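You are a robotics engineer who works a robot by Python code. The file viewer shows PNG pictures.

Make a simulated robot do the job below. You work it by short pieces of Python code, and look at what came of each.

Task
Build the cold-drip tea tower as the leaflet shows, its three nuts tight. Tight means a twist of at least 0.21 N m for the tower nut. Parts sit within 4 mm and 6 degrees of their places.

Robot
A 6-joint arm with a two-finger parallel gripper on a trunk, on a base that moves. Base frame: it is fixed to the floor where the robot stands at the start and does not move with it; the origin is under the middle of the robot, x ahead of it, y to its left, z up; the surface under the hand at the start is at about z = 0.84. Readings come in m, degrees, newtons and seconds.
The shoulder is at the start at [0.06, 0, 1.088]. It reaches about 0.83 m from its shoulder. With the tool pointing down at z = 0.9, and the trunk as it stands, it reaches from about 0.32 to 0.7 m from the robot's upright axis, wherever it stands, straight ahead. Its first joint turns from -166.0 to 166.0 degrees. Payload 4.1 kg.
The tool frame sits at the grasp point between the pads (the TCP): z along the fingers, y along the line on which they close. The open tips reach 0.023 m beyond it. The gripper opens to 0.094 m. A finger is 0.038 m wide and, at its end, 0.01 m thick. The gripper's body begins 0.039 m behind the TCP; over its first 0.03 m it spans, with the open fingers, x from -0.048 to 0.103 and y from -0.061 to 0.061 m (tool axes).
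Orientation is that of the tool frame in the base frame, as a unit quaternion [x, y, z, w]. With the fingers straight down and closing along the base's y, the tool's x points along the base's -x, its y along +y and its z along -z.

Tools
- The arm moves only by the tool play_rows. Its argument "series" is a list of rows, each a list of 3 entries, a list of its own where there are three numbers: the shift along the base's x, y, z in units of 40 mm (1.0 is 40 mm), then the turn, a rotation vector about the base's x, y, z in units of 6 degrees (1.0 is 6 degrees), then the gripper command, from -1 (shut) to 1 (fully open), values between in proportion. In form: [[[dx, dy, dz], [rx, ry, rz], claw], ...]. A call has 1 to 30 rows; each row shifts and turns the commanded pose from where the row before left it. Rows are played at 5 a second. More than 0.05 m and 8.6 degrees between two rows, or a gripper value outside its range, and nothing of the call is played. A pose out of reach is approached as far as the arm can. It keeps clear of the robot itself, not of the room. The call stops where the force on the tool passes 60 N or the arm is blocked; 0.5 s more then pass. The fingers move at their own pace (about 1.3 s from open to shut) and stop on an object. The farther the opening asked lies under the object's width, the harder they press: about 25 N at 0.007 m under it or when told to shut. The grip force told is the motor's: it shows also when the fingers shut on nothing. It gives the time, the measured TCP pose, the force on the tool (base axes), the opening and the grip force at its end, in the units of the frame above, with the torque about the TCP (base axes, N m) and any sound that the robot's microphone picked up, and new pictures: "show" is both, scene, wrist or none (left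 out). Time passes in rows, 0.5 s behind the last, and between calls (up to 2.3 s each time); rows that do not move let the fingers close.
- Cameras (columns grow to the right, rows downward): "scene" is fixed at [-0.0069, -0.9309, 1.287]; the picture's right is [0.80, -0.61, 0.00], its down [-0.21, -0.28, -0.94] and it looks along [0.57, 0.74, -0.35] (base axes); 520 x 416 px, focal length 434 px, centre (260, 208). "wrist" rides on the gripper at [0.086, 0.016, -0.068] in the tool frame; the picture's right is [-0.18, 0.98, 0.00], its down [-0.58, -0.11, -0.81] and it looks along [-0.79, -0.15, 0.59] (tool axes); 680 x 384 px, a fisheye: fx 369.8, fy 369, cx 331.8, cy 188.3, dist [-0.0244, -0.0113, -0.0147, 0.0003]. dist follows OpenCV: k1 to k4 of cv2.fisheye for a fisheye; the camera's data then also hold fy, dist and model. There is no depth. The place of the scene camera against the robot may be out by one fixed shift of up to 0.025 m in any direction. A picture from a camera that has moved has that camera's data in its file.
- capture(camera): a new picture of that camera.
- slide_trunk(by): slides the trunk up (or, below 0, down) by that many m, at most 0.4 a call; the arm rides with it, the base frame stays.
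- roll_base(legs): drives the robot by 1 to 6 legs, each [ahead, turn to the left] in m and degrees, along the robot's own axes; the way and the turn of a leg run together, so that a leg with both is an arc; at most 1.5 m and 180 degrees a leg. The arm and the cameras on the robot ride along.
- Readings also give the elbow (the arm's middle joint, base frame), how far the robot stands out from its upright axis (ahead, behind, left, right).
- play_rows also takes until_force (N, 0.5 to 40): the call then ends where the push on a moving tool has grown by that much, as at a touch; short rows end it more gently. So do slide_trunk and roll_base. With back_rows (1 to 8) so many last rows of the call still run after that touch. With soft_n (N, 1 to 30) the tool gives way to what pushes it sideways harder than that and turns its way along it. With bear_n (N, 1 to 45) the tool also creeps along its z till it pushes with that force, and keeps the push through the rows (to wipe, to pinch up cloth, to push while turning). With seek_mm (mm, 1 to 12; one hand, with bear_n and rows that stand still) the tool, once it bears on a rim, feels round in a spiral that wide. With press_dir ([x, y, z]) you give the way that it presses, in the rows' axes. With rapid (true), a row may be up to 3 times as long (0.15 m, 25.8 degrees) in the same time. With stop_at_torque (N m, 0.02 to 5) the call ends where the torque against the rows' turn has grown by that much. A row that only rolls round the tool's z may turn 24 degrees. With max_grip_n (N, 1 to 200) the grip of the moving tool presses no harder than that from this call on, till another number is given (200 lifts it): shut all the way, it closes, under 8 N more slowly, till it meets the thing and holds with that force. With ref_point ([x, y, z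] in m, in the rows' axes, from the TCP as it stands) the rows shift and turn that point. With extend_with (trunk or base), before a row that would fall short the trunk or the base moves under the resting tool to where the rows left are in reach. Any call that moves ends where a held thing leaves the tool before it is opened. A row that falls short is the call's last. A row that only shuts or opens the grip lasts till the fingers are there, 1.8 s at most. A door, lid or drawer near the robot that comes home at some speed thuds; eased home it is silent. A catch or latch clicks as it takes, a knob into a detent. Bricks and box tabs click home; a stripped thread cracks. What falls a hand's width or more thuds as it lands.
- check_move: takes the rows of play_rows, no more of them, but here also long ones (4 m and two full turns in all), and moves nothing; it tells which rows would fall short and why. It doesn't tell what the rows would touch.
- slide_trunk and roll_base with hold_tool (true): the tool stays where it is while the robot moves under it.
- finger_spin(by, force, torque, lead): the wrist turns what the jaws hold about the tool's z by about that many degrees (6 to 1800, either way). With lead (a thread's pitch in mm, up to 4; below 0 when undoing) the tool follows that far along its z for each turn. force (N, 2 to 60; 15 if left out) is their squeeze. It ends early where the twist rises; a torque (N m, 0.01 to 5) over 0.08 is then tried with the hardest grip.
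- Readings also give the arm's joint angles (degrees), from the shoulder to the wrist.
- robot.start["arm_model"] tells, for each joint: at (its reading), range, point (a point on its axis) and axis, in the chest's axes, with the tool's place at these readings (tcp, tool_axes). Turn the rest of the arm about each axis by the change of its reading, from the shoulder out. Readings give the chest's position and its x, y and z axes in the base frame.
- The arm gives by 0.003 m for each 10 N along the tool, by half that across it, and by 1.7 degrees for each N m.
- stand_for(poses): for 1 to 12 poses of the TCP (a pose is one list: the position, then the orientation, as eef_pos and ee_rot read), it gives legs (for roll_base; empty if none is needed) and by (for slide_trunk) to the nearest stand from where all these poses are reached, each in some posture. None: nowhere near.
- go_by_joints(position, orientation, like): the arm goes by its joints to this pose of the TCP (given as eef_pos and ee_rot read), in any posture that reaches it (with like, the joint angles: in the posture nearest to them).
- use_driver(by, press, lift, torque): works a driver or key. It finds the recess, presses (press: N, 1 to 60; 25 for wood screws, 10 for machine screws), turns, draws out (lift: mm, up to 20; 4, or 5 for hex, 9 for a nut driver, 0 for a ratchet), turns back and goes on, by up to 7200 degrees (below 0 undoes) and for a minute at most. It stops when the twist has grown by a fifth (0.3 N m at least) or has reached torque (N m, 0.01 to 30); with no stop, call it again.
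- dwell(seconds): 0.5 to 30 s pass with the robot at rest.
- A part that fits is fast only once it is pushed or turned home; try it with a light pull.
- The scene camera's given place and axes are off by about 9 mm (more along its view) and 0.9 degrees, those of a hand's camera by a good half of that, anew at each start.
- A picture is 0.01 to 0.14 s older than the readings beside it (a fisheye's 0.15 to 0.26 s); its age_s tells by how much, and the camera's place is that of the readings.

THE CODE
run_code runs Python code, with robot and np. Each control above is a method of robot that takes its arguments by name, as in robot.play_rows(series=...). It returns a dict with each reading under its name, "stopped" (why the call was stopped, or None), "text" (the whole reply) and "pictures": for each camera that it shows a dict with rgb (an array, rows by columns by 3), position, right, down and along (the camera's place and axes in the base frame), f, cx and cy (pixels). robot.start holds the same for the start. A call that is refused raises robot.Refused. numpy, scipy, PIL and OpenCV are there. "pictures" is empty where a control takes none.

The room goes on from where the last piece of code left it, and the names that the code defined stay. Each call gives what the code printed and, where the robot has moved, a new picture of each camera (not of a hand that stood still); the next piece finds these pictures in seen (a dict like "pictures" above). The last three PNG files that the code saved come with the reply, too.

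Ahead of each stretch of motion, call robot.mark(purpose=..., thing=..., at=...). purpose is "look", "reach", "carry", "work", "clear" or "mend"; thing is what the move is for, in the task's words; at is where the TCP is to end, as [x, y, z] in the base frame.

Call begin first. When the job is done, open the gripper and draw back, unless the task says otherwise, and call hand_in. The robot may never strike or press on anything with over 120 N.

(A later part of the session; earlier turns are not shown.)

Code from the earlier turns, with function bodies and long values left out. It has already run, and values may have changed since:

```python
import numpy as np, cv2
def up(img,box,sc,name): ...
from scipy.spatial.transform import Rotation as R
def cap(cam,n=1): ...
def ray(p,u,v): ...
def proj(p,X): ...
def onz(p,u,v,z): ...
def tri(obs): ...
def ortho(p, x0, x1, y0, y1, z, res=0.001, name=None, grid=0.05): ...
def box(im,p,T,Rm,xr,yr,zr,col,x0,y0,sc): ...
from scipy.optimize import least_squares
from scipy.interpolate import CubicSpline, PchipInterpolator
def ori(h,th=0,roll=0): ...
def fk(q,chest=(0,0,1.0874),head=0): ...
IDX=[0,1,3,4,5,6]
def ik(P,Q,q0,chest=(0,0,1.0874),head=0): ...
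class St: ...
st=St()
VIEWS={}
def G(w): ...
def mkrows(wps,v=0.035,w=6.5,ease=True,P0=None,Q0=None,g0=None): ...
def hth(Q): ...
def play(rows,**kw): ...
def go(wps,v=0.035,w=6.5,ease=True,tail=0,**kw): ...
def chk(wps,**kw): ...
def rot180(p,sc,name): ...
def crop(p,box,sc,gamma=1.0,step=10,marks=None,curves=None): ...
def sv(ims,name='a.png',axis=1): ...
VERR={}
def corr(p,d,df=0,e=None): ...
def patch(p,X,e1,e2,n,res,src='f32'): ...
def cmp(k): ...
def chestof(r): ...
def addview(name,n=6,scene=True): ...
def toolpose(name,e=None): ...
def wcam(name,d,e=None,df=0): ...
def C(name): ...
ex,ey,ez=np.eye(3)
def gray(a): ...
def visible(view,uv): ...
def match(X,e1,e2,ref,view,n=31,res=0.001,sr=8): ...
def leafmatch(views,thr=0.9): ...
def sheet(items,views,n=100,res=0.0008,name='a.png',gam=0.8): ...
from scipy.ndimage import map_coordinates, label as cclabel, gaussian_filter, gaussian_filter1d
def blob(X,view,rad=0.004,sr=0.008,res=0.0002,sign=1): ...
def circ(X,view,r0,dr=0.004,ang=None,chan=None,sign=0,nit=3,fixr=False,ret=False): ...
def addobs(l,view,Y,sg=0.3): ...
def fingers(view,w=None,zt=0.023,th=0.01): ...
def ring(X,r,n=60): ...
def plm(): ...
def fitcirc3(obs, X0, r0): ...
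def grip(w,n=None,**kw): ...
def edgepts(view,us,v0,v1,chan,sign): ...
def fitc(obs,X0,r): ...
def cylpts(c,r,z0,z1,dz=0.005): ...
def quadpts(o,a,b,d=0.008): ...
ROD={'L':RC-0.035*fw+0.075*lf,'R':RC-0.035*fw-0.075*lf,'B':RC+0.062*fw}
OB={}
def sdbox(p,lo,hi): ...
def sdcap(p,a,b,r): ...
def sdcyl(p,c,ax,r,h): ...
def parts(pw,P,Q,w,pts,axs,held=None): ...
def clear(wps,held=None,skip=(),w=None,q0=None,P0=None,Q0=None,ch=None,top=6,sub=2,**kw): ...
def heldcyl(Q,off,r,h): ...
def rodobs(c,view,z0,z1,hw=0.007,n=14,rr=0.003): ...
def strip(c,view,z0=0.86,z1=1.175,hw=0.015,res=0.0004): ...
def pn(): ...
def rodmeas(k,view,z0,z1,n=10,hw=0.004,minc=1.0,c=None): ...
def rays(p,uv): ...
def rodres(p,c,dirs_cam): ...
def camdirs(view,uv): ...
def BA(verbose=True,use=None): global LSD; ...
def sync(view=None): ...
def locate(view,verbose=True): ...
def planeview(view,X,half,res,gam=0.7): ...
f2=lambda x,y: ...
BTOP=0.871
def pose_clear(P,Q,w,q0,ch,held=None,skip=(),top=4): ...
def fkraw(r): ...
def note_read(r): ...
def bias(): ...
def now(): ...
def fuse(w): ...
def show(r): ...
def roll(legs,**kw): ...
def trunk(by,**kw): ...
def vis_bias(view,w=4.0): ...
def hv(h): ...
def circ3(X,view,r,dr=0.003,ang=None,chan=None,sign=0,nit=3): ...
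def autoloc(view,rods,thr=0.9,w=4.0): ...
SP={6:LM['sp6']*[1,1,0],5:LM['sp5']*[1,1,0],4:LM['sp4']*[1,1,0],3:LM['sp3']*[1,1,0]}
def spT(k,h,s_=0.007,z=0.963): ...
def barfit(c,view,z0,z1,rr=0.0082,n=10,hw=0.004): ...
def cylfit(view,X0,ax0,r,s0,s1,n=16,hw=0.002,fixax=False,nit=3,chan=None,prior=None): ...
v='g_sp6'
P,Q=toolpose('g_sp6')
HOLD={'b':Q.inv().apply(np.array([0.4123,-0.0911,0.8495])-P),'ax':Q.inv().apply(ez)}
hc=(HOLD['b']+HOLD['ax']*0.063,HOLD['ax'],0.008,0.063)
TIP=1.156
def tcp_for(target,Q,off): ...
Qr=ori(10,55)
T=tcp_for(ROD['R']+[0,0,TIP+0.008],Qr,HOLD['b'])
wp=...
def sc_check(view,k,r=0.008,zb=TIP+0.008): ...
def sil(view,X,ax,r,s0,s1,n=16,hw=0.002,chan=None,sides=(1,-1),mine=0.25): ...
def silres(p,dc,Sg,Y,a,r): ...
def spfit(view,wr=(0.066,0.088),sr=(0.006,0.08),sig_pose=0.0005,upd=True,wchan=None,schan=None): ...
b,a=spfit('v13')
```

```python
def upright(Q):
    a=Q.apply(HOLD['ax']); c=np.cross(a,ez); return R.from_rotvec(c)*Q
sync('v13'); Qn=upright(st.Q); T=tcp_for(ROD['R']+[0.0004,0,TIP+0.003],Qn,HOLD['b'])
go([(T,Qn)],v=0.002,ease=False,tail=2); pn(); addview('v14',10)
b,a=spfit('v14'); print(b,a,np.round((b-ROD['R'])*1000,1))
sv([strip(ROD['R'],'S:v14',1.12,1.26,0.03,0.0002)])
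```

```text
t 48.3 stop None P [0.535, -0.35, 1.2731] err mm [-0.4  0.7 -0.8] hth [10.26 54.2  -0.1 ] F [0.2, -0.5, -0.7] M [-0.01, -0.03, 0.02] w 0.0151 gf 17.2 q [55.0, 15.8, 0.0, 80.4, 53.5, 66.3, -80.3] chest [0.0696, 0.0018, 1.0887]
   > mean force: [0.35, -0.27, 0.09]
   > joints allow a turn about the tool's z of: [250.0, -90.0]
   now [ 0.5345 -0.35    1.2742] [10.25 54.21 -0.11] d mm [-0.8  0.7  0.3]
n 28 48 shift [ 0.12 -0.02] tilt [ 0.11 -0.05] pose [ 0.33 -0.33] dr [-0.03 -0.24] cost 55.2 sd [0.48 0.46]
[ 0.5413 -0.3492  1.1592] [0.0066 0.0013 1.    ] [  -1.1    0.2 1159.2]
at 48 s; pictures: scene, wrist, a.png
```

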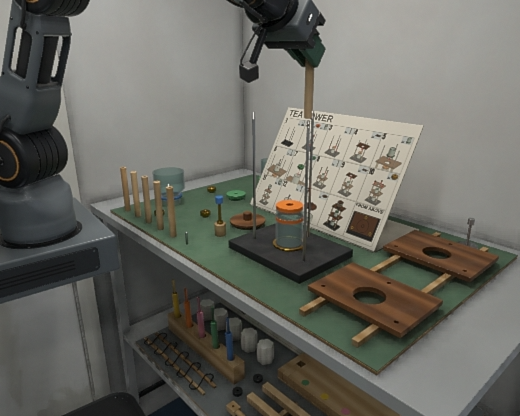

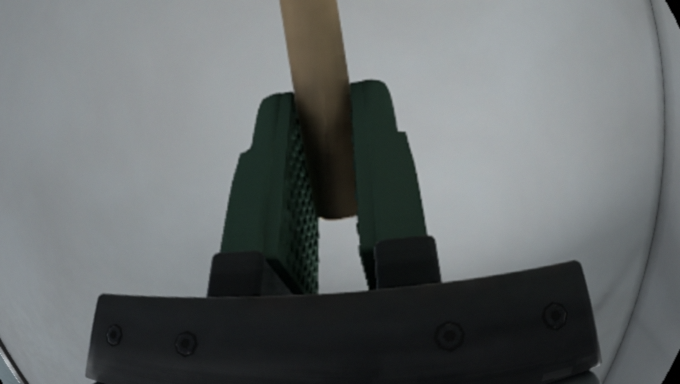

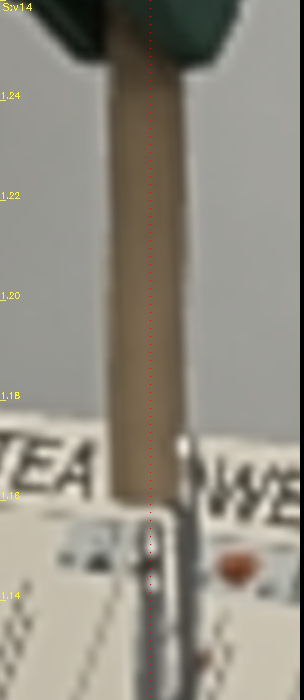

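```python
LOG=[]
_play=play
def play(rows,**kw):
    q0=st.r['joint angles']; r=_play(rows,**kw); LOG.append(dict(rows=rows,q0=q0,r={k:v for k,v in r.items() if k!='pictures'},kw=kw)); return r
sync('v14'); p0=st.P.copy()
r=go([(p0+[0.0005,0,-0.002],None),(p0+[0.0005,0,-0.02],None)],v=0.003,ease=False,until_force=3); pn()
addview('v15',10); b,a=spfit('v15',sr=(0.02,0.085),upd=False); print(b,a,np.round((b-ROD['R'])*1000,1))
sv([strip(ROD['R'],'S:v15',1.10,1.26,0.03,0.0002)])
```

```text
t 50.1 stop None P [0.5356, -0.3497, 1.2541] err mm [ 0.6  0.7 -0.1] hth [10.26 54.36 -0.11] F [-0.8, -0.3, -0.6] M [0.02, 0.04, 0.01] w 0.0149 gf 17.0 q [54.9, 16.0, 0.0, 83.5, 54.8, 64.3, -83.2] chest [0.0696, 0.0017, 1.0887]
   > joints allow a turn about the tool's z of: [250.0, -90.0]
   now [ 0.5354 -0.3499  1.2546] [10.26 54.32 -0.11] d mm [0.4 0.5 0.4]
n 28 48 shift [0.01 0.01] tilt [-0.32  0.02] pose [ 0.02 -0.06] dr [-0.02 -0.16] cost 82.5 sd [0.49 0.43]
[ 0.5428 -0.3488  1.1396] [-0.0009  0.0013  1.    ] [   0.4    0.6 1139.6]
at 50 s; pictures: scene, wrist, a.png
```

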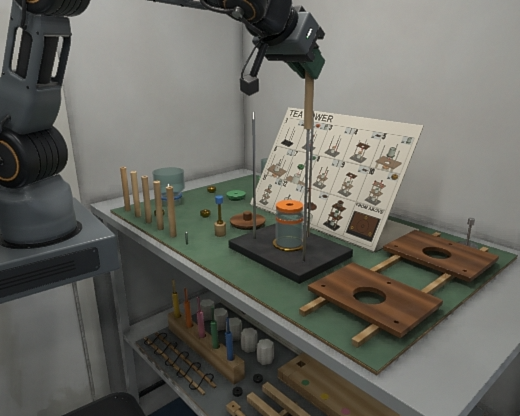

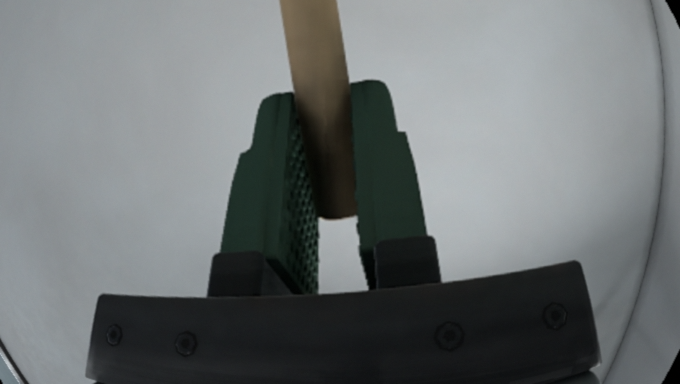

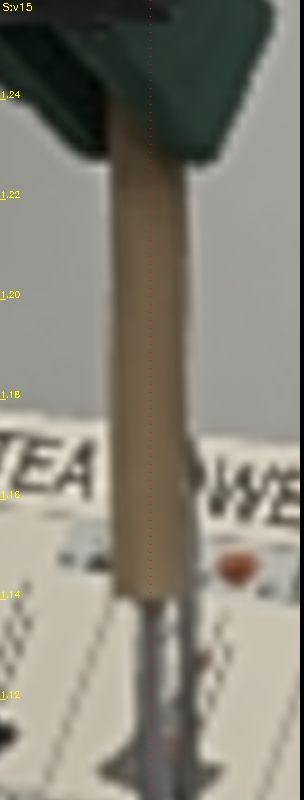

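```python
sync('v15'); p0=st.P.copy(); p1=p0+[-0.0002,-0.0003,-(1.1396-0.871)-0.004]
clear([(p1,None)],w=0.028,skip=['rodR','base'])
r=go([(p1,None)],v=0.0095,ease=False,until_force=6); pn()
```

```text
10 rows; ik err 0 q end [  55.    36.4    0.   103.2   80.9   48.3 -128.2] max dq [0.  3.5 0.  4.2 3.5 2.7 5.4] min [  55.    16.2    0.    83.4   54.9   48.3 -128.2] max [ 55.   36.4   0.  103.2  80.9  64.3 -83.4]
   [('fing', 'carafe', 21, 10), ('body', 'carafe', 68, 10), ('rail', 'carafe', 72, 10), ('fing', 'rodB', 85, 4), ('body', 'rodL', 108, 6), ('fing', 'rodL', 116, 4)]
t 60.7 stop stopped in row 27: the force on the tool changed by as much as was asked; the commanded pose now lies on the row's line, as far along as the tool got P [0.5345, -0.3495, 1.0135] err mm [-0.5  0.7 31.5] hth [10.31 54.21  0.01] F [-0.3, -2.0, -1.6] M [0.02, 0.0, -0.03] w 0.0146 gf 16.1 q [54.8, 32.3, 0.0, 103.3, 77.4, 48.8, -122.8] chest [0.0695, 0.0015, 1.0887]
   > joints allow a turn about the tool's z of: [290.0, -50.0]
   > stopped in row 27: the force on the tool changed by as much as was asked; the commanded pose now lies on the row's line, as far along as the tool got
   now [ 0.5354 -0.3497  1.0135] [10.27 54.19 -0.07] d mm [ 0.9 -0.2  0. ]
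at 61 s; pictures: scene, wrist
```

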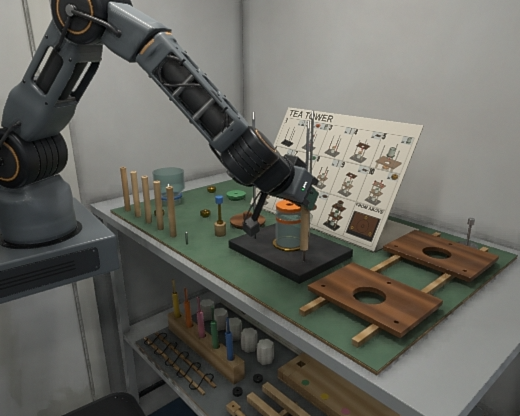

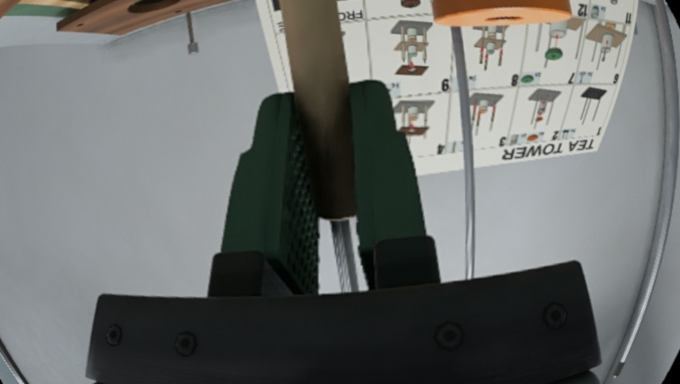

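```python
addview('v16'); P,Q=autoloc('v16',[('L',0.99,1.12),('B',0.99,1.12)],w=0)
b=P+Q.apply(HOLD['b']); print(b,Q.apply(HOLD['ax']))
print(np.round(rodobs(ROD['R'],'v16',1.032,1.05,0.003,6)[0]*[1,1000,1000,1],2))
for v in ('S','S:v16'): print(v,np.round(rodobs(ROD['L'],v,1.10,1.135,0.004,4)[0][:,1]*1000,2))
d=np.abs(VIEWS['v16']['S']['f32']-VIEWS['v12']['S']['f32']).mean(-1); sv([crop(C('S:v16'),(220,190,360,290),7,0.7),crop(dict(C('S'),rgb=np.dstack([np.clip(d*6,0,255).astype(np.uint8)]*3)),(220,190,360,290),7)])
```

```text
L v16 4 off [ 0.  -1.4 -1.4 -1.4] w 7.5
B v16 9 off [0.6 0.8 0.5 0.6 0.6 0.5 0.4 0.4 0.4] w 5.7
v16 n 18 2 P [ 0.5346 -0.35    1.0134] [10.15 54.24 -0.1 ] e [-0.8 -0.4  0.1] [-0.02 -0.05 -0.12] sd [0.3 0.2 0.3] cost 23.7 vs cmd [ 0.1 -0.5 -0.1]
[ 0.5414 -0.3488  0.8984] [0.0061 0.001  1.    ]
[[ 1.03 -0.15  5.9  24.19]
 [ 1.04 -0.2   6.   21.37]
 [ 1.04 -0.2   6.   19.41]
 [ 1.04  2.45  4.7  18.34]
 [ 1.05  2.6   5.   19.13]
 [ 1.05  2.85  5.5  19.26]]
S [-0.47  0.23  0.23  0.23]
S:v16 [-4.08  1.4  -1.46  0.23]
at 61 s; pictures: a.png
```

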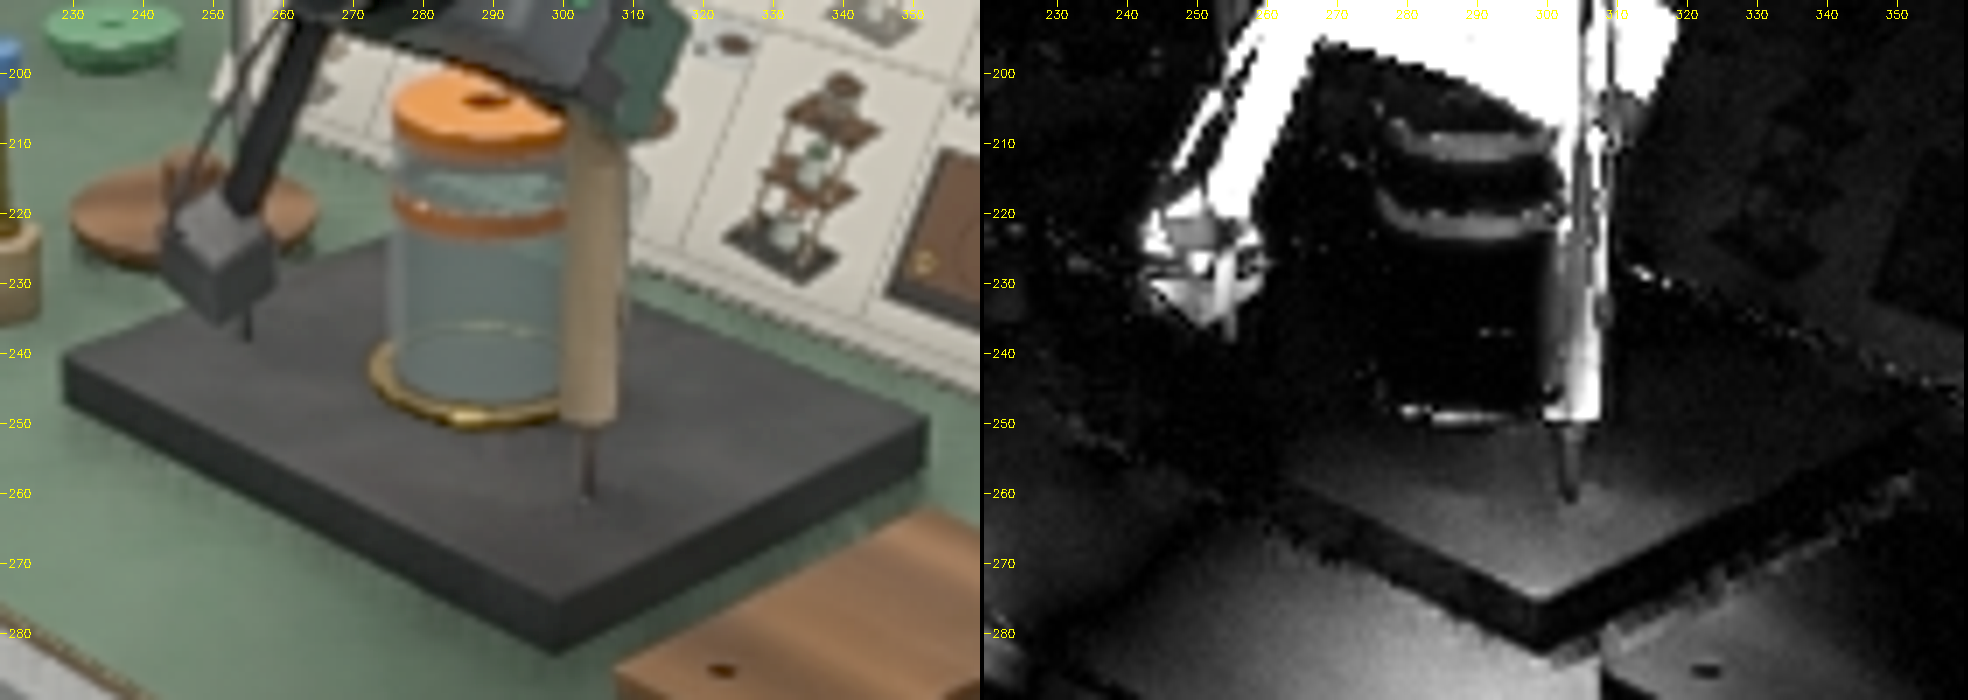

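```python
sync('v16'); p0=st.P.copy()
r=go([(p0+[0.0002,-0.0005,-0.005],None),(p0+[0.0002,-0.0005,-0.032],None)],v=0.004,ease=False,until_force=5); pn()
print(now()[0]+now()[1].apply(HOLD['b']))
```

```text
t 63.2 stop stopped in row 9: the force on the tool changed by as much as was asked; the commanded pose now lies on the row's line, as far along as the tool got P [0.5346, -0.3499, 0.9851] err mm [-0.2  0.6  3.7] hth [10.31 54.36 -0.01] F [0.0, 0.1, 0.4] M [0.01, -0.06, 0.02] w 0.0146 gf 16.2 q [54.9, 35.6, 0.0, 103.5, 80.5, 48.3, -127.4] chest [0.0696, 0.0018, 1.0886]
   > joints allow a turn about the tool's z of: [300.0, -40.0]
   > stopped in row 9: the force on the tool changed by as much as was asked; the commanded pose now lies on the row's line, as far along as the tool got
   now [ 0.5351 -0.3499  0.986 ] [10.26 54.33 -0.04] d mm [0.5 0.  0.9]
[ 0.5421 -0.3485  0.8711]
at 63 s; pictures: scene, wrist
```

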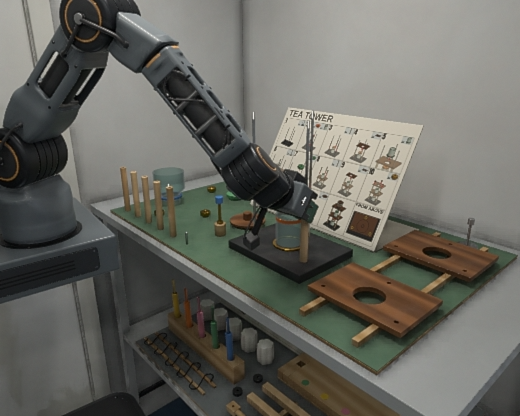

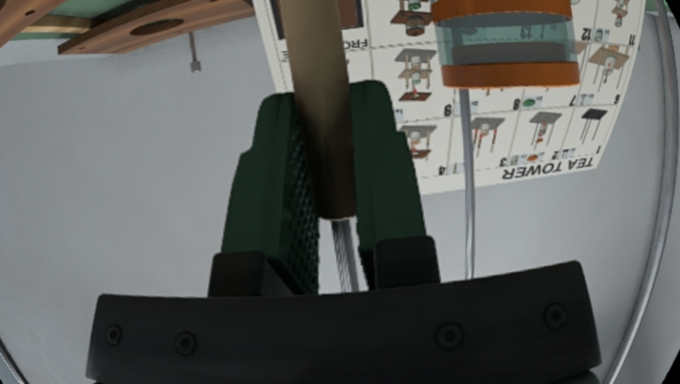

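```python
addview('v17'); autoloc('v17',[('B',0.975,1.1)],w=2); sync('v17')
OB['spR']=cylpts(ROD['R'],0.008,BTOP,0.997)
robot.mark(purpose='clear',thing='spacer',at=list(st.P-0.05*hv(10)))
grip(0.036)
h=70; T=spT(5,h,z=0.962)
wp=[(st.P-0.045*hv(10)+[0,0,0.003],None),((0.425,-0.25,0.985),ori(45,55)),(T-0.055*hv(h)+[0,0,0.006],ori(h,55)),(T-0.03*hv(h)+[0,0,0.001],None),(T,None)]
clear(wp,skip=['base'],v=0.03); chk(wp,v=0.03)
```

```text
B v17 9 off [0.5 0.2 0.5 0.2 0.4 0.2 0.1 0.6 1. ] w 5.6
v17 n 17 1 P [ 0.5357 -0.3501  0.9868] [10.27 54.34 -0.1 ] e [ 0.7 -0.1  0.7] [-0.06 -0.02  0.02] sd [0.4 0.2 0.3] cost 9.6 vs cmd [ 1.1 -0.2  1.7]
   bias [ 0.2 -1.4 -0.8]
t 63.9 stop None P [0.5346, -0.3499, 0.9849] err mm [-1.1  0.2 -1.9] hth [10.31 54.36 -0.01] F [-0.4, 0.2, 0.7] M [0.0, -0.01, 0.0] w 0.0365 gf 0.0 q [54.9, 35.6, 0.0, 103.5, 80.5, 48.3, -127.4] chest [0.0696, 0.0018, 1.0887]
   > mean force: [0.05, 0.07, 0.09]
   > joints allow a turn about the tool's z of: [300.0, -40.0]
16 rows; ik err 0 q end [  38.1   20.1    0.   140.7   61.1   62.8 -159.4] max dq [4.8 1.8 0.  4.  5.5 5.3 3.2] min [  38.1   20.1    0.   103.1   51.4   48.4 -159.4] max [  63.4   35.9    0.   140.7   80.4   70.5 -127.3]
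   [('body', 'rodR', 7, 0), ('fing', 'spR', 9, 1), ('fing', 'sp5', 10, 16), ('fing', 'rodR', 14, 1), ('fing', 'carafe', 19, 0), ('fing', 'sp4', 23, 16)]
16 rows
every row is in reach
at 64 s; pictures: scene, wrist
```

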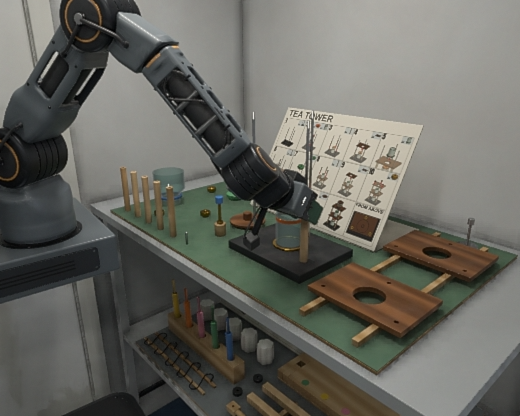

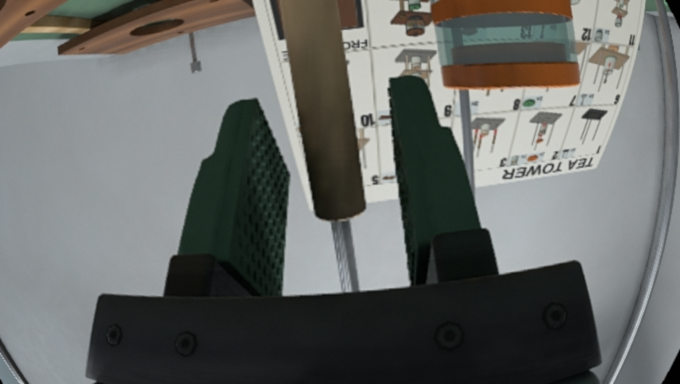

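```python
def ikx(P,Q,q0,ch):
    def f(x):
        q=np.zeros(7);q[IDX]=x;p,r,_,_=fk(q,*ch); return np.r_[(p-P)*1000,(r*Q.inv()).as_rotvec()*300]
    r=least_squares(f,np.array(q0,float)[IDX]); q=np.zeros(7);q[IDX]=r.x; return q
prev=None
for k in ['v0','v1','v2','v3','g_carafe','v4','v5','v9','g_olid','v10','v12','g_sp6','v13','v14','v15']:
    w=VIEWS[k]; ch=w.get('ch',(np.array([0.0003,-0.0001,1.0874]),0.0)); bi=np.array([0.0003,-0.0014,-0.0008]) if ch[0][0]>0.03 else np.array([0,0,0.0003])
    qc=ikx(w['Pc']-bi,w['Qc'],w['q'],ch); print(k.ljust(9),'e',np.round((np.array(w['q'])-qc)[IDX],2),'dq',None if prev is None else np.round((np.array(w['q'])-prev)[IDX],1)); prev=np.array(w['q'])
```

```text
v0        e [ 0.03  0.1  -0.23  0.01  0.22 -0.03] dq None
v1        e [-0.12  0.22 -0.46 -0.19  0.5   0.33] dq [-19.7  -0.4   0.2   2.9  -7.1  18.8]
v2        e [-0.01 -0.05  0.03 -0.1   0.12  0.23] dq [-14.1  15.  -12.4  -1.  -10.2  14.3]
v3        e [ 0.16 -0.04 -0.01  0.06  0.16 -0.22] dq [ -1.9   7.2  16.   32.3  -7.8 -95.9]
g_carafe  e [ 0.13  0.08 -0.02  0.13  0.04 -0.25] dq [ -7.1  12.1  -1.2   8.7 -11.5  -4.5]
v4        e [-0.01  0.19 -0.34 -0.51  0.1   0.3 ] dq [42.2 -4.7 -5.5 -9.5 -2.9 34.7]
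v5        e [-0.16  0.52 -0.79 -0.69  0.3   0.59] dq [ -6.9  11.7 -16.3  -5.6   1.4  12.2]
v9        e [-0.03 -0.04 -0.15  0.13  0.31 -0.19] dq [-54.8  24.5 -33.8 -32.8   1.   71. ]
g_olid    e [ 0.11 -0.18  0.21  0.16 -0.   -0.23] dq [ 0.1  0.   0.1  0.1 -0.1 -0.2]
v10       e [ 0.05  0.21  0.18  0.27 -0.53 -0.26] dq [ 59.4 -37.7  47.3  35.2   0.6 -77.8]
v12       e [-0.08 -0.25  0.08 -0.06  0.17  0.22] dq [ 16.1  -5.2  30.1  19.7  33.5 -88.2]
g_sp6     e [ 0.08 -0.26  0.08 -0.15  0.13  0.13] dq [-7.  -0.6  3.8  6.8 -4.3 -1. ]
v13       e [-0.02  0.33  0.05  0.29 -0.07 -0.47] dq [  8.6  -6.4 -54.7  -2.3   0.7  76.2]
v14       e [-0.   -0.22  0.07 -0.36  0.09  0.17] dq [-0.1 -0.3  0.3 -1.   0.   0.3]
v15       e [-0.04 -0.05 -0.    0.06 -0.    0.05] dq [-0.1  0.2  3.1  1.3 -2.  -2.9]
at 64 s; pictures: none, as the robot has not moved
```

```python
from scipy.spatial.transform import Slerp
def mkrows(wps,v=0.035,w=6.5,ease=True,P0=None,Q0=None,g0=None):
    P0=st.P if P0 is None else P0; Q0=st.Q if Q0 is None else Q0; g0=st.g if g0 is None else g0
    Ps=[np.array(P0,float)];Qs=[Q0];gs=[g0]
    for x in wps:
        Ps.append(Ps[-1] if x[0] is None else np.array(x[0],float)); Qs.append(Qs[-1] if len(x)<2 or x[1] is None else x[1]); gs.append(gs[-1] if len(x)<3 or x[2] is None else x[2])
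    d=[max(np.linalg.norm(Ps[i+1]-Ps[i])/v,np.degrees((Qs[i+1]*Qs[i].inv()).magnitude())/w,1e-3) for i in range(len(Ps)-1)]
    ts=np.r_[0,np.cumsum(d)]
    fP=PchipInterpolator(ts,np.array(Ps)) if len(Ps)>2 else (lambda t: Ps[0]+np.outer(t/ts[-1],Ps[1]-Ps[0]))
    fQ=Slerp(ts,R.concatenate(Qs))
    if ease is True: ease=([0.25,0.6],[0.7,0.42,0.2,0.07])
    if ease is False: ease=([],[])
    a,b=ease; n=max(0 if (a or b) else 1,int(np.ceil(ts[-1]-sum(a)-sum(b)-1e-6)))
    while True:
        wt=np.r_[a,np.ones(n),b]
        t=np.clip(np.r_[0,np.cumsum(wt)]/wt.sum()*ts[-1],0,ts[-1])
        PP=fP(t);QQ=fQ(t);gg=np.interp(t,ts,gs)
        dP=np.diff(PP,axis=0);dR=np.degrees((QQ[1:]*QQ[:-1].inv()).as_rotvec())
        if np.linalg.norm(dP,axis=1).max()<0.049 and np.linalg.norm(dR,axis=1).max()<8.5: break
        n+=1
    rows=[[list(map(float,dP[i]/0.04)),list(map(float,dR[i]/6)),float(gg[i+1])] for i in range(len(dP))]
    return rows,PP,QQ,gg
st.P=(toolpose('v17')[0]+now()[0])/2
wp=[(st.P-0.045*hv(10)+[0,0,0.003],None),((0.425,-0.25,0.985),ori(45,55)),(T-0.055*hv(h)+[0,0,0.006],ori(h,55)),(T-0.03*hv(h)+[0,0,0.001],None),(T,None)]
robot.mark(purpose='reach',thing='spacer',at=list(T))
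go(wp,v=0.033); pn(); addview('v18')
def spgrab_check(view,k,h):
    P,Q=toolpose(view); X,ax,e,n=cylfit(view,SP[k]+[0,0,0.95],ez,0.008,-0.035,0.02,fixax=True,chan=(1,0,-1)); print(X,'vs map',np.round((X-SP[k])[:2]*1000,1),e,n,'rel',np.round([(X-P)@hv(h)*1000,(X-P)@hv(h+90)*1000],1)); return X
X=spgrab_check('v18',5,h)
```

```text
t 67.8 stop None P [0.4057, -0.0383, 0.961] err mm [ 1.2  0.2 -1. ] hth [69.78 54.83 -0.06] F [-1.0, 0.6, 0.9] M [0.04, 0.01, -0.02] w 0.0365 gf 0.1 q [37.5, 19.6, 0.0, 141.1, 61.7, 62.4, -159.2] chest [0.0696, 0.0019, 1.0887]
   > joints allow a turn about the tool's z of: [330.0, -10.0]
   now [ 0.4054 -0.0372  0.9617] [69.82 54.83 -0.06] d mm [ 0.9  1.2 -0.3]
[ 0.4091 -0.0275  0.95  ] vs map [2.2 4.3] 0.08 32 rel [10.5 -0.2]
at 68 s; pictures: scene, wrist
```

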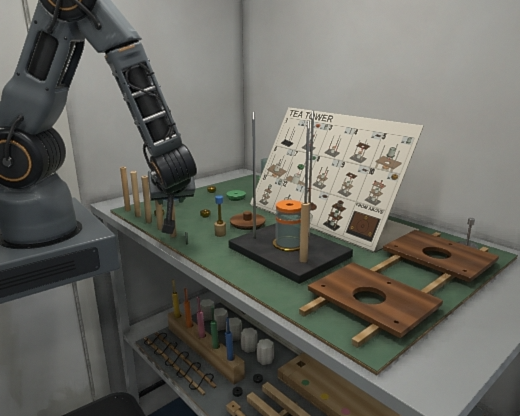

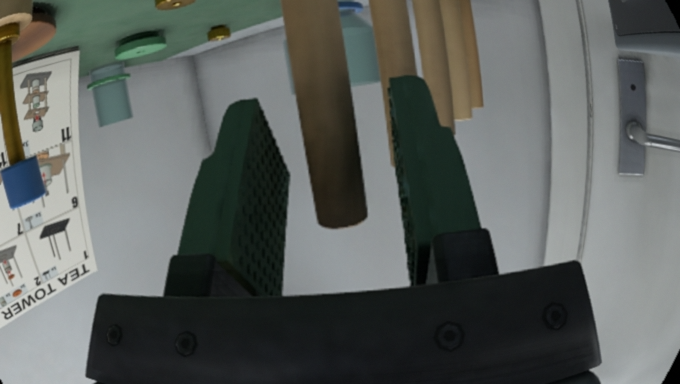

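```python
def spgrab_check(view,k,h):
    P,Q=toolpose(view); X,ax,e,n=cylfit(view,SP[k]+[0,0,0.95],ez,0.00795,-0.012,0.02,fixax=True); print(X,'vs map',np.round((X-SP[k])[:2]*1000,1),e,n,'rel',np.round([(X-P)@hv(h)*1000,(X-P)@hv(h+90)*1000],1)); return X
X=spgrab_check('v18',5,h); spgrab_check('v12',6,65)
print('map rel',(SP[5]-toolpose('v18')[0])@hv(h))
grip(0.0,20); addview('g_sp5')
def take_spacer(view,k,h,s_=None):
    P,Q=toolpose(view); s_=(SP[k]-P)@hv(h) if s_ is None else s_
    HOLD['b']=Q.inv().apply(s_*hv(h)+[0,0,0.8495-P[2]]); HOLD['ax']=Q.inv().apply(ez); OB.pop('sp%d'%k,None); print('s',s_,HOLD)
    return (HOLD['b']+HOLD['ax']*0.063,HOLD['ax'],0.008,0.063)
hc=take_spacer('g_sp5',5,h)
Qr=upright(ori(10,55)); T=tcp_for(ROD['L']+[0,0,TIP+0.005],Qr,HOLD['b']); P=st.P.copy()
wp=[(P+[0,0,0.04],None),(P+[0,-0.012,0.09],None),((0.44,-0.13,1.20),ori(40,55)),(T+[-0.03,0.012,0.008],ori(14,55)),(T,Qr)]
clear(wp,hc,w=0.016); chk(wp)
```

```text
[ 0.4082 -0.0292  0.95  ] vs map [1.3 2.7] 0.034 32 rel [8.6 0. ]
[ 0.413  -0.0902  0.95  ] vs map [0.6 1. ] 0.047 32 rel [52.5 -0.6]
map rel 0.005635229984609717
t 69.2 stop None P [0.4056, -0.0394, 0.9615] err mm [ 1.1 -0.9 -0.5] hth [69.78 54.83 -0.06] F [-0.2, 0.3, 0.2] M [-0.04, 0.05, 0.0] w 0.0145 gf 17.7 q [37.7, 19.6, 0.0, 141.1, 61.6, 62.4, -159.2] chest [0.0695, 0.0017, 1.0887]
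   > mean force: [-0.2, 0.03, 0.2]
   > joints allow a turn about the tool's z of: [330.0, -10.0]
s 0.006831915583230878 {'b': array([0.0877, 0.0001, 0.0702]), 'ax': array([-0.8173, -0.0009, -0.5763])}
17 rows; ik err 0 q end [ 42.4  -6.5   0.  107.4  53.9  53.3 -76.2] max dq [2.3 6.  0.  3.9 2.7 5.1 7.2] min [  38.   -12.2    0.   107.4   53.5   53.3 -159.4] max [ 48.7  20.1   0.  140.9  61.2  77.5 -76.2]
   [('held', 'rodL', 4, 17), ('fing', 'sp4', 23, 0), ('held', 'sp4', 43, 1), ('body', 'valve', 65, 0), ('body', 'sp4', 75, 0), ('fing', 'valve', 76, 0)]
17 rows
every row is in reach
at 69 s; pictures: scene, wrist
```

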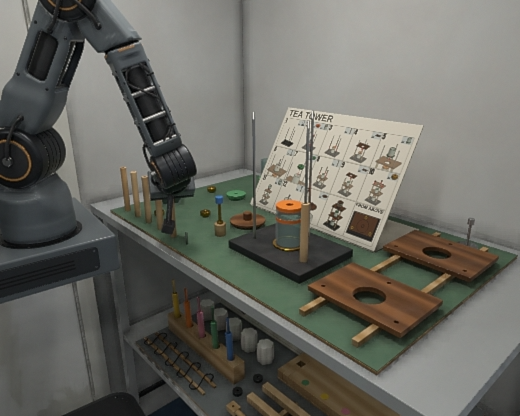

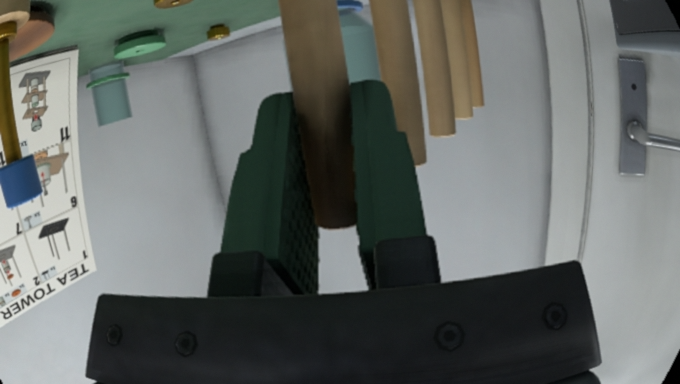

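```python
robot.mark(purpose='carry',thing='spacer',at=list(tcp_for(ROD['L']+[0,0,BTOP],Qr,HOLD['b'])))
go(wp,tail=1); pn(); addview('v19',10)
b,a=spfit('v19'); print(b,a,np.round((b-ROD['L'])*1000,1))
P,Q=toolpose('v19'); print('vs cmd',np.round((P-st.P)*1000,1),hth(Q),hth(st.Q)); print('bottom at cmd',np.round((st.P+st.Q.apply(HOLD['b'])-ROD['L'])*1000,1))
sv([strip(ROD['L'],'S:v19',1.12,1.26,0.03,0.0002)])
```

```text
t 73.1 stop None P [0.5229, -0.2023, 1.2723] err mm [ 1.4 -0.9 -0.8] hth [ 9.7  54.98 -0.  ] F [-1.0, -0.7, -1.2] M [-0.01, -0.01, -0.02] w 0.0145 gf 18.0 q [42.2, -6.7, 0.0, 107.5, 54.0, 52.9, -75.9] chest [0.0695, 0.0019, 1.0887]
   > joints allow a turn about the tool's z of: [240.0, -90.0]
   now [ 0.5226 -0.2018  1.2729] [ 9.72 55.    0.02] d mm [ 1.1 -0.4 -0.2]
n 28 48 shift [ 0.05 -0.27] tilt [-0.41 -0.29] pose [ 0.16 -0.11] dr [-0.   -0.37] cost 18.5 sd [0.38 0.47]
[ 0.5308 -0.2     1.1608] [-0.0102 -0.0068  0.9999] [   2.5    0.1 1160.8]
vs cmd [ 1.4 -0.3 -0.2] [ 9.72 55.    0.02] [10.   54.81 -0.05]
bottom at cmd [   0.8    0.3 1161. ]
at 73 s; pictures: scene, wrist, a.png
```

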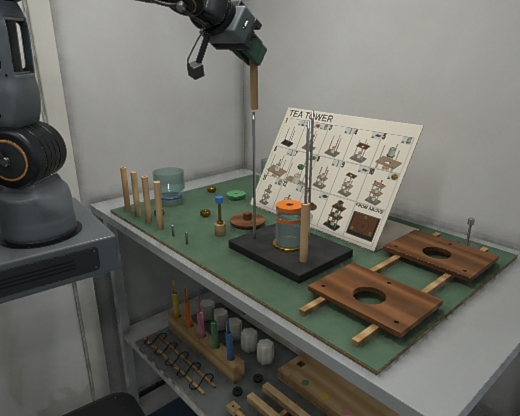

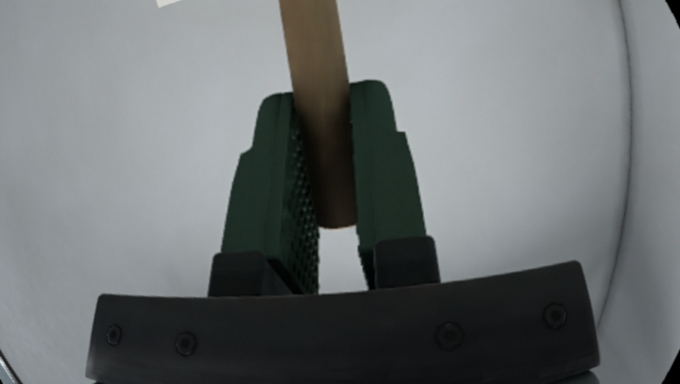

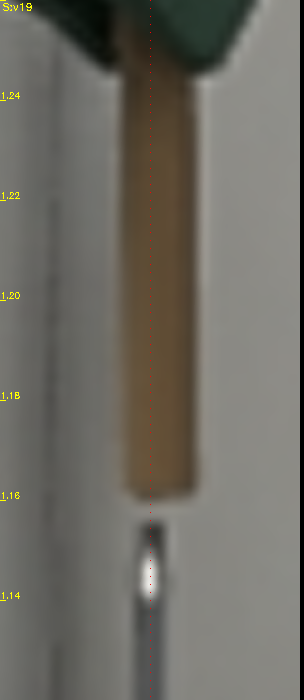

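```python
def blend(view,keep=0.3):
    P,Q=toolpose(view); st.P=st.P+keep*(P-st.P); st.Q=R.from_rotvec(keep*(Q*st.Q.inv()).as_rotvec())*st.Q
def thread(view,k,depth=0.02,keep=0.3):
    blend(view,keep); Qn=upright(st.Q); z=(st.P+st.Q.apply(HOLD['b']))[2]
    T1=tcp_for(ROD[k]+[0,0,z-0.001],Qn,HOLD['b']); T2=tcp_for(ROD[k]+[0,0,TIP-depth],Qn,HOLD['b'])
    rows=mkrows([(T1,Qn)],v=0.002,ease=False)[0]+mkrows([(T2,Qn)],v=0.003,ease=False,P0=T1,Q0=Qn)[0]
    P1=st.P.copy(); r=play(rows,until_force=3)
    if r['stopped']: st.P=np.r_[T2[:2],now()[0][2]]; st.Q=Qn
    pn(); return r
r=thread('v19','L')
```

```text
t 75.4 stop None P [0.5221, -0.201, 1.2474] err mm [ 0.6  0.1 -0.8] hth [ 9.64 54.7  -0.34] F [-0.6, 0.1, -0.1] M [-0.01, 0.04, -0.02] w 0.0145 gf 17.4 q [42.0, -6.4, 0.0, 111.3, 56.1, 50.3, -80.1] chest [0.0696, 0.0018, 1.0887]
   > joints allow a turn about the tool's z of: [250.0, -90.0]
   now [ 0.522  -0.2007  1.2479] [ 9.73 54.66 -0.35] d mm [ 0.5  0.4 -0.3]
at 75 s; pictures: scene, wrist
```

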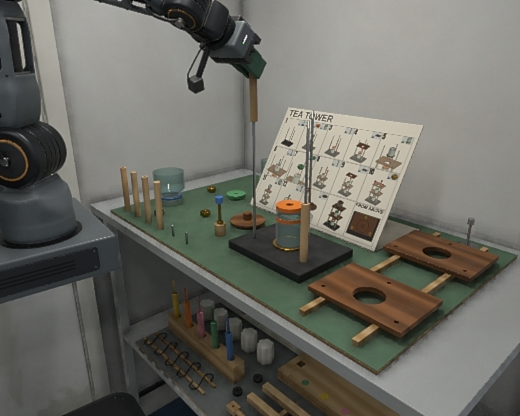

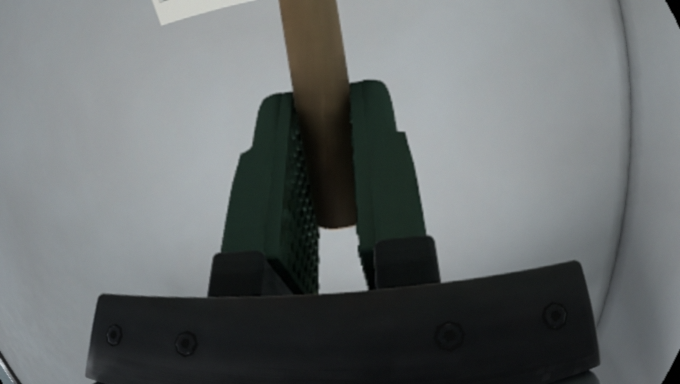

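```python
def slide_down(zfoot,f=7,over=0.003,v=0.0095):
    z=(st.P+st.Q.apply(HOLD['b']))[2]; p1=st.P+[0,0,zfoot-z-over]; Qn=st.Q
    dz=z-zfoot+over; n=max(1,int(np.ceil((dz-0.012)/v)))
    rows=[[[0,0,-(dz-0.012)/n/0.04],[0,0,0],st.g]]*n+[[[0,0,-0.004/0.04],[0,0,0],st.g]]*3 if dz>0.014 else [[[0,0,-dz/4/0.04],[0,0,0],st.g]]*4
    r=play(rows,until_force=f)
    if r['stopped']: st.P=np.r_[p1[:2],now()[0][2]]; st.Q=Qn
    pn(); print('foot',now()[0]+now()[1].apply(HOLD['b'])); return r
clear([(st.P+[0,0,-0.267],None)],w=0.036,skip=['rodL','base'])
r=slide_down(BTOP,v=0.0098)
```

```text
12 rows; ik err 0 q end [  42.3   21.7    0.   130.6  105.    41.5 -146.7] max dq [0.  4.7 0.  4.  7.  2.6 9.2] min [  42.3   -6.1    0.   111.    55.8   39.8 -146.7] max [ 42.3  21.7   0.  130.6 105.   50.7 -80.1]
   [('fing', 'carafe', 17, 12), ('body', 'carafe', 59, 12), ('rail', 'carafe', 63, 12), ('fing', 'valve', 67, 12), ('body', 'valve', 79, 12), ('fing', 'rodB', 81, 7)]
t 83.5 stop stopped in row 20: the force on the tool changed by as much as was asked; the commanded pose now lies on the row's line, as far along as the tool got P [0.5214, -0.2011, 1.0651] err mm [-0.1  0.  84.9] hth [ 9.69 54.55 -0.22] F [3.5, -2.6, -0.4] M [0.04, 0.04, 0.02] w 0.0145 gf 17.7 q [42.1, 8.2, 0.0, 129.1, 88.0, 39.7, -123.9] chest [0.0699, 0.0016, 1.0887]
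   > joints allow a turn about the tool's z of: [290.0, -50.0]
   > stopped in row 20: the force on the tool changed by as much as was asked; the commanded pose now lies on the row's line, as far along as the tool got
   now [ 0.5212 -0.201   1.0657] [ 9.68 54.53 -0.21] d mm [-0.2  0.1  0. ]
foot [ 0.5283 -0.1999  0.9536]
at 84 s; pictures: scene, wrist
```

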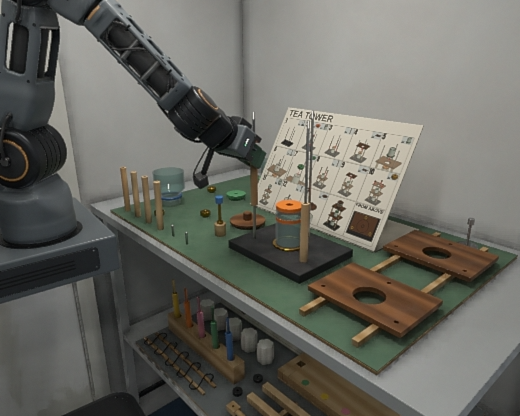

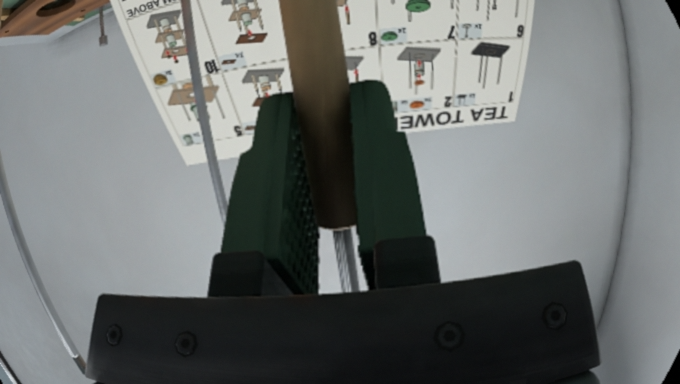

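```python
def slide_down(zfoot,f=7,over=0.003,v=0.0098,shift=(0,0)):
    z=(st.P+st.Q.apply(HOLD['b']))[2]; p1=st.P+[shift[0],shift[1],zfoot-z-over]; Qn=st.Q
    dz=z-zfoot+over; n=max(1,int(np.ceil((dz-0.012)/v)))
    ds=[(dz-0.012)/n]*n+[0.004]*3 if dz>0.014 else [dz/4]*4
    rows=[[[0,0,-d/0.04],[0,0,0],st.g] for d in ds]; rows[0][0][0]=shift[0]/0.04; rows[0][0][1]=shift[1]/0.04
    r=play(rows,until_force=f)
    if r['stopped']: st.P=np.r_[p1[:2],now()[0][2]]; st.Q=Qn
    pn(); print('foot',now()[0]+now()[1].apply(HOLD['b'])); return r
r=slide_down(BTOP,shift=(0.001,-0.0008))
```

```text
t 88.0 stop stopped in row 11: the force on the tool changed by as much as was asked; the commanded pose now lies on the row's line, as far along as the tool got P [0.5225, -0.2017, 0.9847] err mm [0.  0.2 4.5] hth [ 9.9  54.85 -0.35] F [0.6, 1.8, 0.4] M [0.07, -0.08, 0.02] w 0.0145 gf 18.0 q [42.1, 21.1, 0.0, 130.8, 105.2, 41.7, -146.6] chest [0.0696, 0.0019, 1.0886]
   > joints allow a turn about the tool's z of: [310.0, -20.0]
   > stopped in row 11: the force on the tool changed by as much as was asked; the commanded pose now lies on the row's line, as far along as the tool got
   now [ 0.5224 -0.2012  0.9841] [ 9.9  54.82 -0.34] d mm [-0.1  0.7  0. ]
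foot [ 0.5301 -0.2003  0.8719]
at 88 s; pictures: scene, wrist
```

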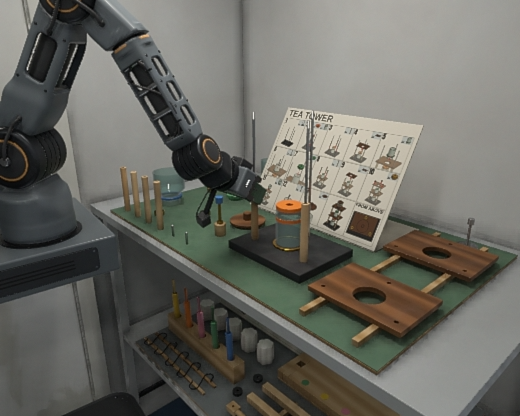

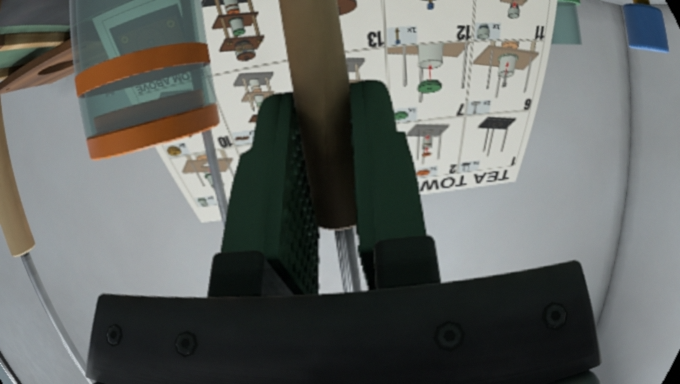

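```python
addview('v20'); autoloc('v20',[],w=2)
OB['spL']=cylpts(ROD['L'],0.008,BTOP,0.997)
robot.mark(purpose='clear',thing='spacer',at=list(st.P-0.05*hv(10)))
grip(0.036)
h=80; T=spT(4,h,z=0.962)
wp=[(st.P-0.042*hv(10)+[0,0,0.002],None),((0.425,-0.15,0.985),ori(50,55)),(T-0.06*hv(h)+[0,0,0.006],ori(h,55)),(T-0.03*hv(h)+[0,0,0.001],None),(T,None)]
qe=clear(wp,skip=['base'],v=0.03); chk(wp,v=0.03)
Qb=ori(-80,55); TB=tcp_for(ROD['B']+[0,0,TIP+0.005],Qb,HOLD['b'])
wpb=[(T+[0,0,0.04],None),(T+[0.004,-0.004,0.10],ori(76,55)),((0.47,-0.02,1.22),ori(35,50)),((0.55,-0.10,1.29),ori(-25,48)),(TB+[-0.012,0.04,0.01],ori(-74,55)),(TB,Qb)]
q2=clear(wpb,hc,w=0.016,P0=T,Q0=ori(h,55),q0=qe,skip=['sp4'])
clear([(TB-[0,0,0.29],None)],w=0.028,P0=TB,Q0=Qb,q0=q2,skip=['rodB'])
```

```text
v20 n 16 0 P [ 0.5225 -0.2017  0.9845] [ 9.88 54.85 -0.4 ] e [ 0.2 -0.5  0.7] [-0.05 -0.04 -0.03] sd [0.3 0.3 0.3] cost 4.5 vs cmd [0.  0.2 0.5]
   bias [ 0.3 -1.6 -0.9]
t 88.8 stop None P [0.5224, -0.2012, 0.9827] err mm [-0.1  0.7 -1.4] hth [ 9.9  54.08 -0.29] F [-0.4, -0.1, 0.3] M [0.0, -0.05, 0.02] w 0.0363 gf 0.1 q [41.9, 21.1, 0.0, 130.6, 104.6, 40.9, -145.8] chest [0.0696, 0.0018, 1.0887]
   > mean force: [0.2, 0.37, 0.61]
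   > joints allow a turn about the tool's z of: [310.0, -20.0]
18 rows; ik err 0 q end [  26.8   18.9    0.   142.9   62.7   61.9 -160.2] max dq [5.1 1.5 0.  2.3 8.3 4.2 2.4] min [  26.8   18.4    0.   130.3   52.1   41.4 -160.2] max [  54.    21.3    0.   142.9  104.3   67.4 -145.8]
   [('body', 'rodL', 7, 0), ('fing', 'spL', 9, 1), ('fing', 'sp4', 10, 15), ('fing', 'rodL', 14, 1), ('fing', 'carafe', 17, 0), ('rail', 'rodL', 23, 0)]
18 rows
every row is in reach
32 rows; ik err 0 q end [ 13.8  22.    0.   72.4 -53.9  68.   79.6] max dq [ 1.8  7.2  0.   5.5 10.   4.3 13.3] min [   6.7  -22.8    0.    72.4  -53.9   36.3 -160.2] max [ 28.2  22.    0.  143.1  62.7  71.2  79.6]
   [('held', 'rodB', 4, 32), ('fing', 'sp3', 27, 0), ('held', 'sp3', 44, 2), ('held', 'rodL', 65, 25), ('held', 'nut3', 69, 1), ('body', 'valve', 75, 0)]
13 rows; ik err 0 q end [ 13.8  40.5   0.   95.8 -78.1  50.  124.3] max dq [0.  3.1 0.  4.5 3.  2.8 5. ] min [ 13.8  22.    0.   72.4 -78.1  50.   79.6] max [ 13.8  40.5   0.   95.8 -53.9  68.  124.3]
   [('fing', 'carafe', 2, 12), ('body', 'carafe', 29, 13), ('rail', 'carafe', 35, 13), ('body', 'spL', 39, 13), ('cam', 'wlid', 41, 13), ('body', 'rodL', 44, 6)]
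at 89 s; pictures: scene, wrist
```

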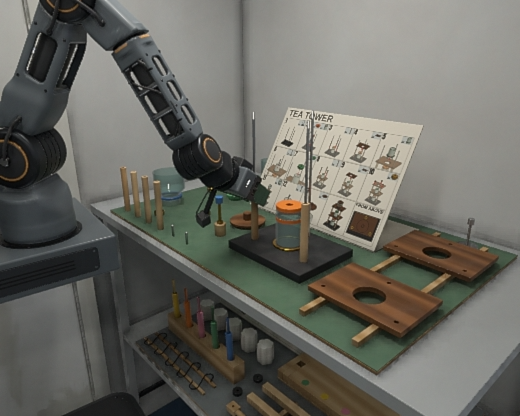

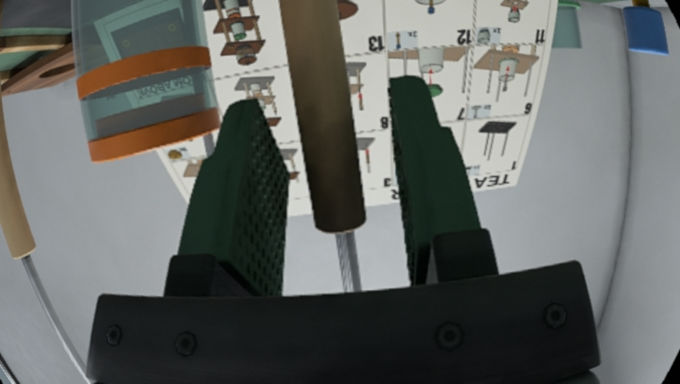

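```python
print(hth(st.Q)); blendQ=R.concatenate([st.Q,now()[1]]).mean(); st.Q=blendQ; st.P=(st.P+now()[0])/2
robot.mark(purpose='reach',thing='spacer',at=list(T))
go(wp,v=0.03); pn(); addview('v21'); X=spgrab_check('v21',4,h); print('map rel',(SP[4]-toolpose('v21')[0])@hv(h),(SP[4]-toolpose('v21')[0])@hv(h+90))
```

```text
[ 9.92 54.36 -0.26]
t 92.9 stop None P [0.4015, 0.0196, 0.9618] err mm [ 1.3 -0.9 -0.2] hth [80.05 54.98  0.05] F [-0.3, -0.1, 0.1] M [0.05, 0.0, 0.03] w 0.0363 gf 0.2 q [26.5, 18.7, 0.0, 142.9, 62.8, 62.0, -159.9] chest [0.0696, 0.0018, 1.0887]
   > joints allow a turn about the tool's z of: [330.0, -10.0]
   now [0.4011 0.0202 0.9622] [80.07 55.01  0.05] d mm [ 0.9 -0.4  0.2]
[0.4017 0.0277 0.95  ] vs map [0.3 0.2] 0.026 32 rel [7.4 0.5]
map rel 0.007161768858060248 0.000795137429978508
at 93 s; pictures: scene, wrist
```

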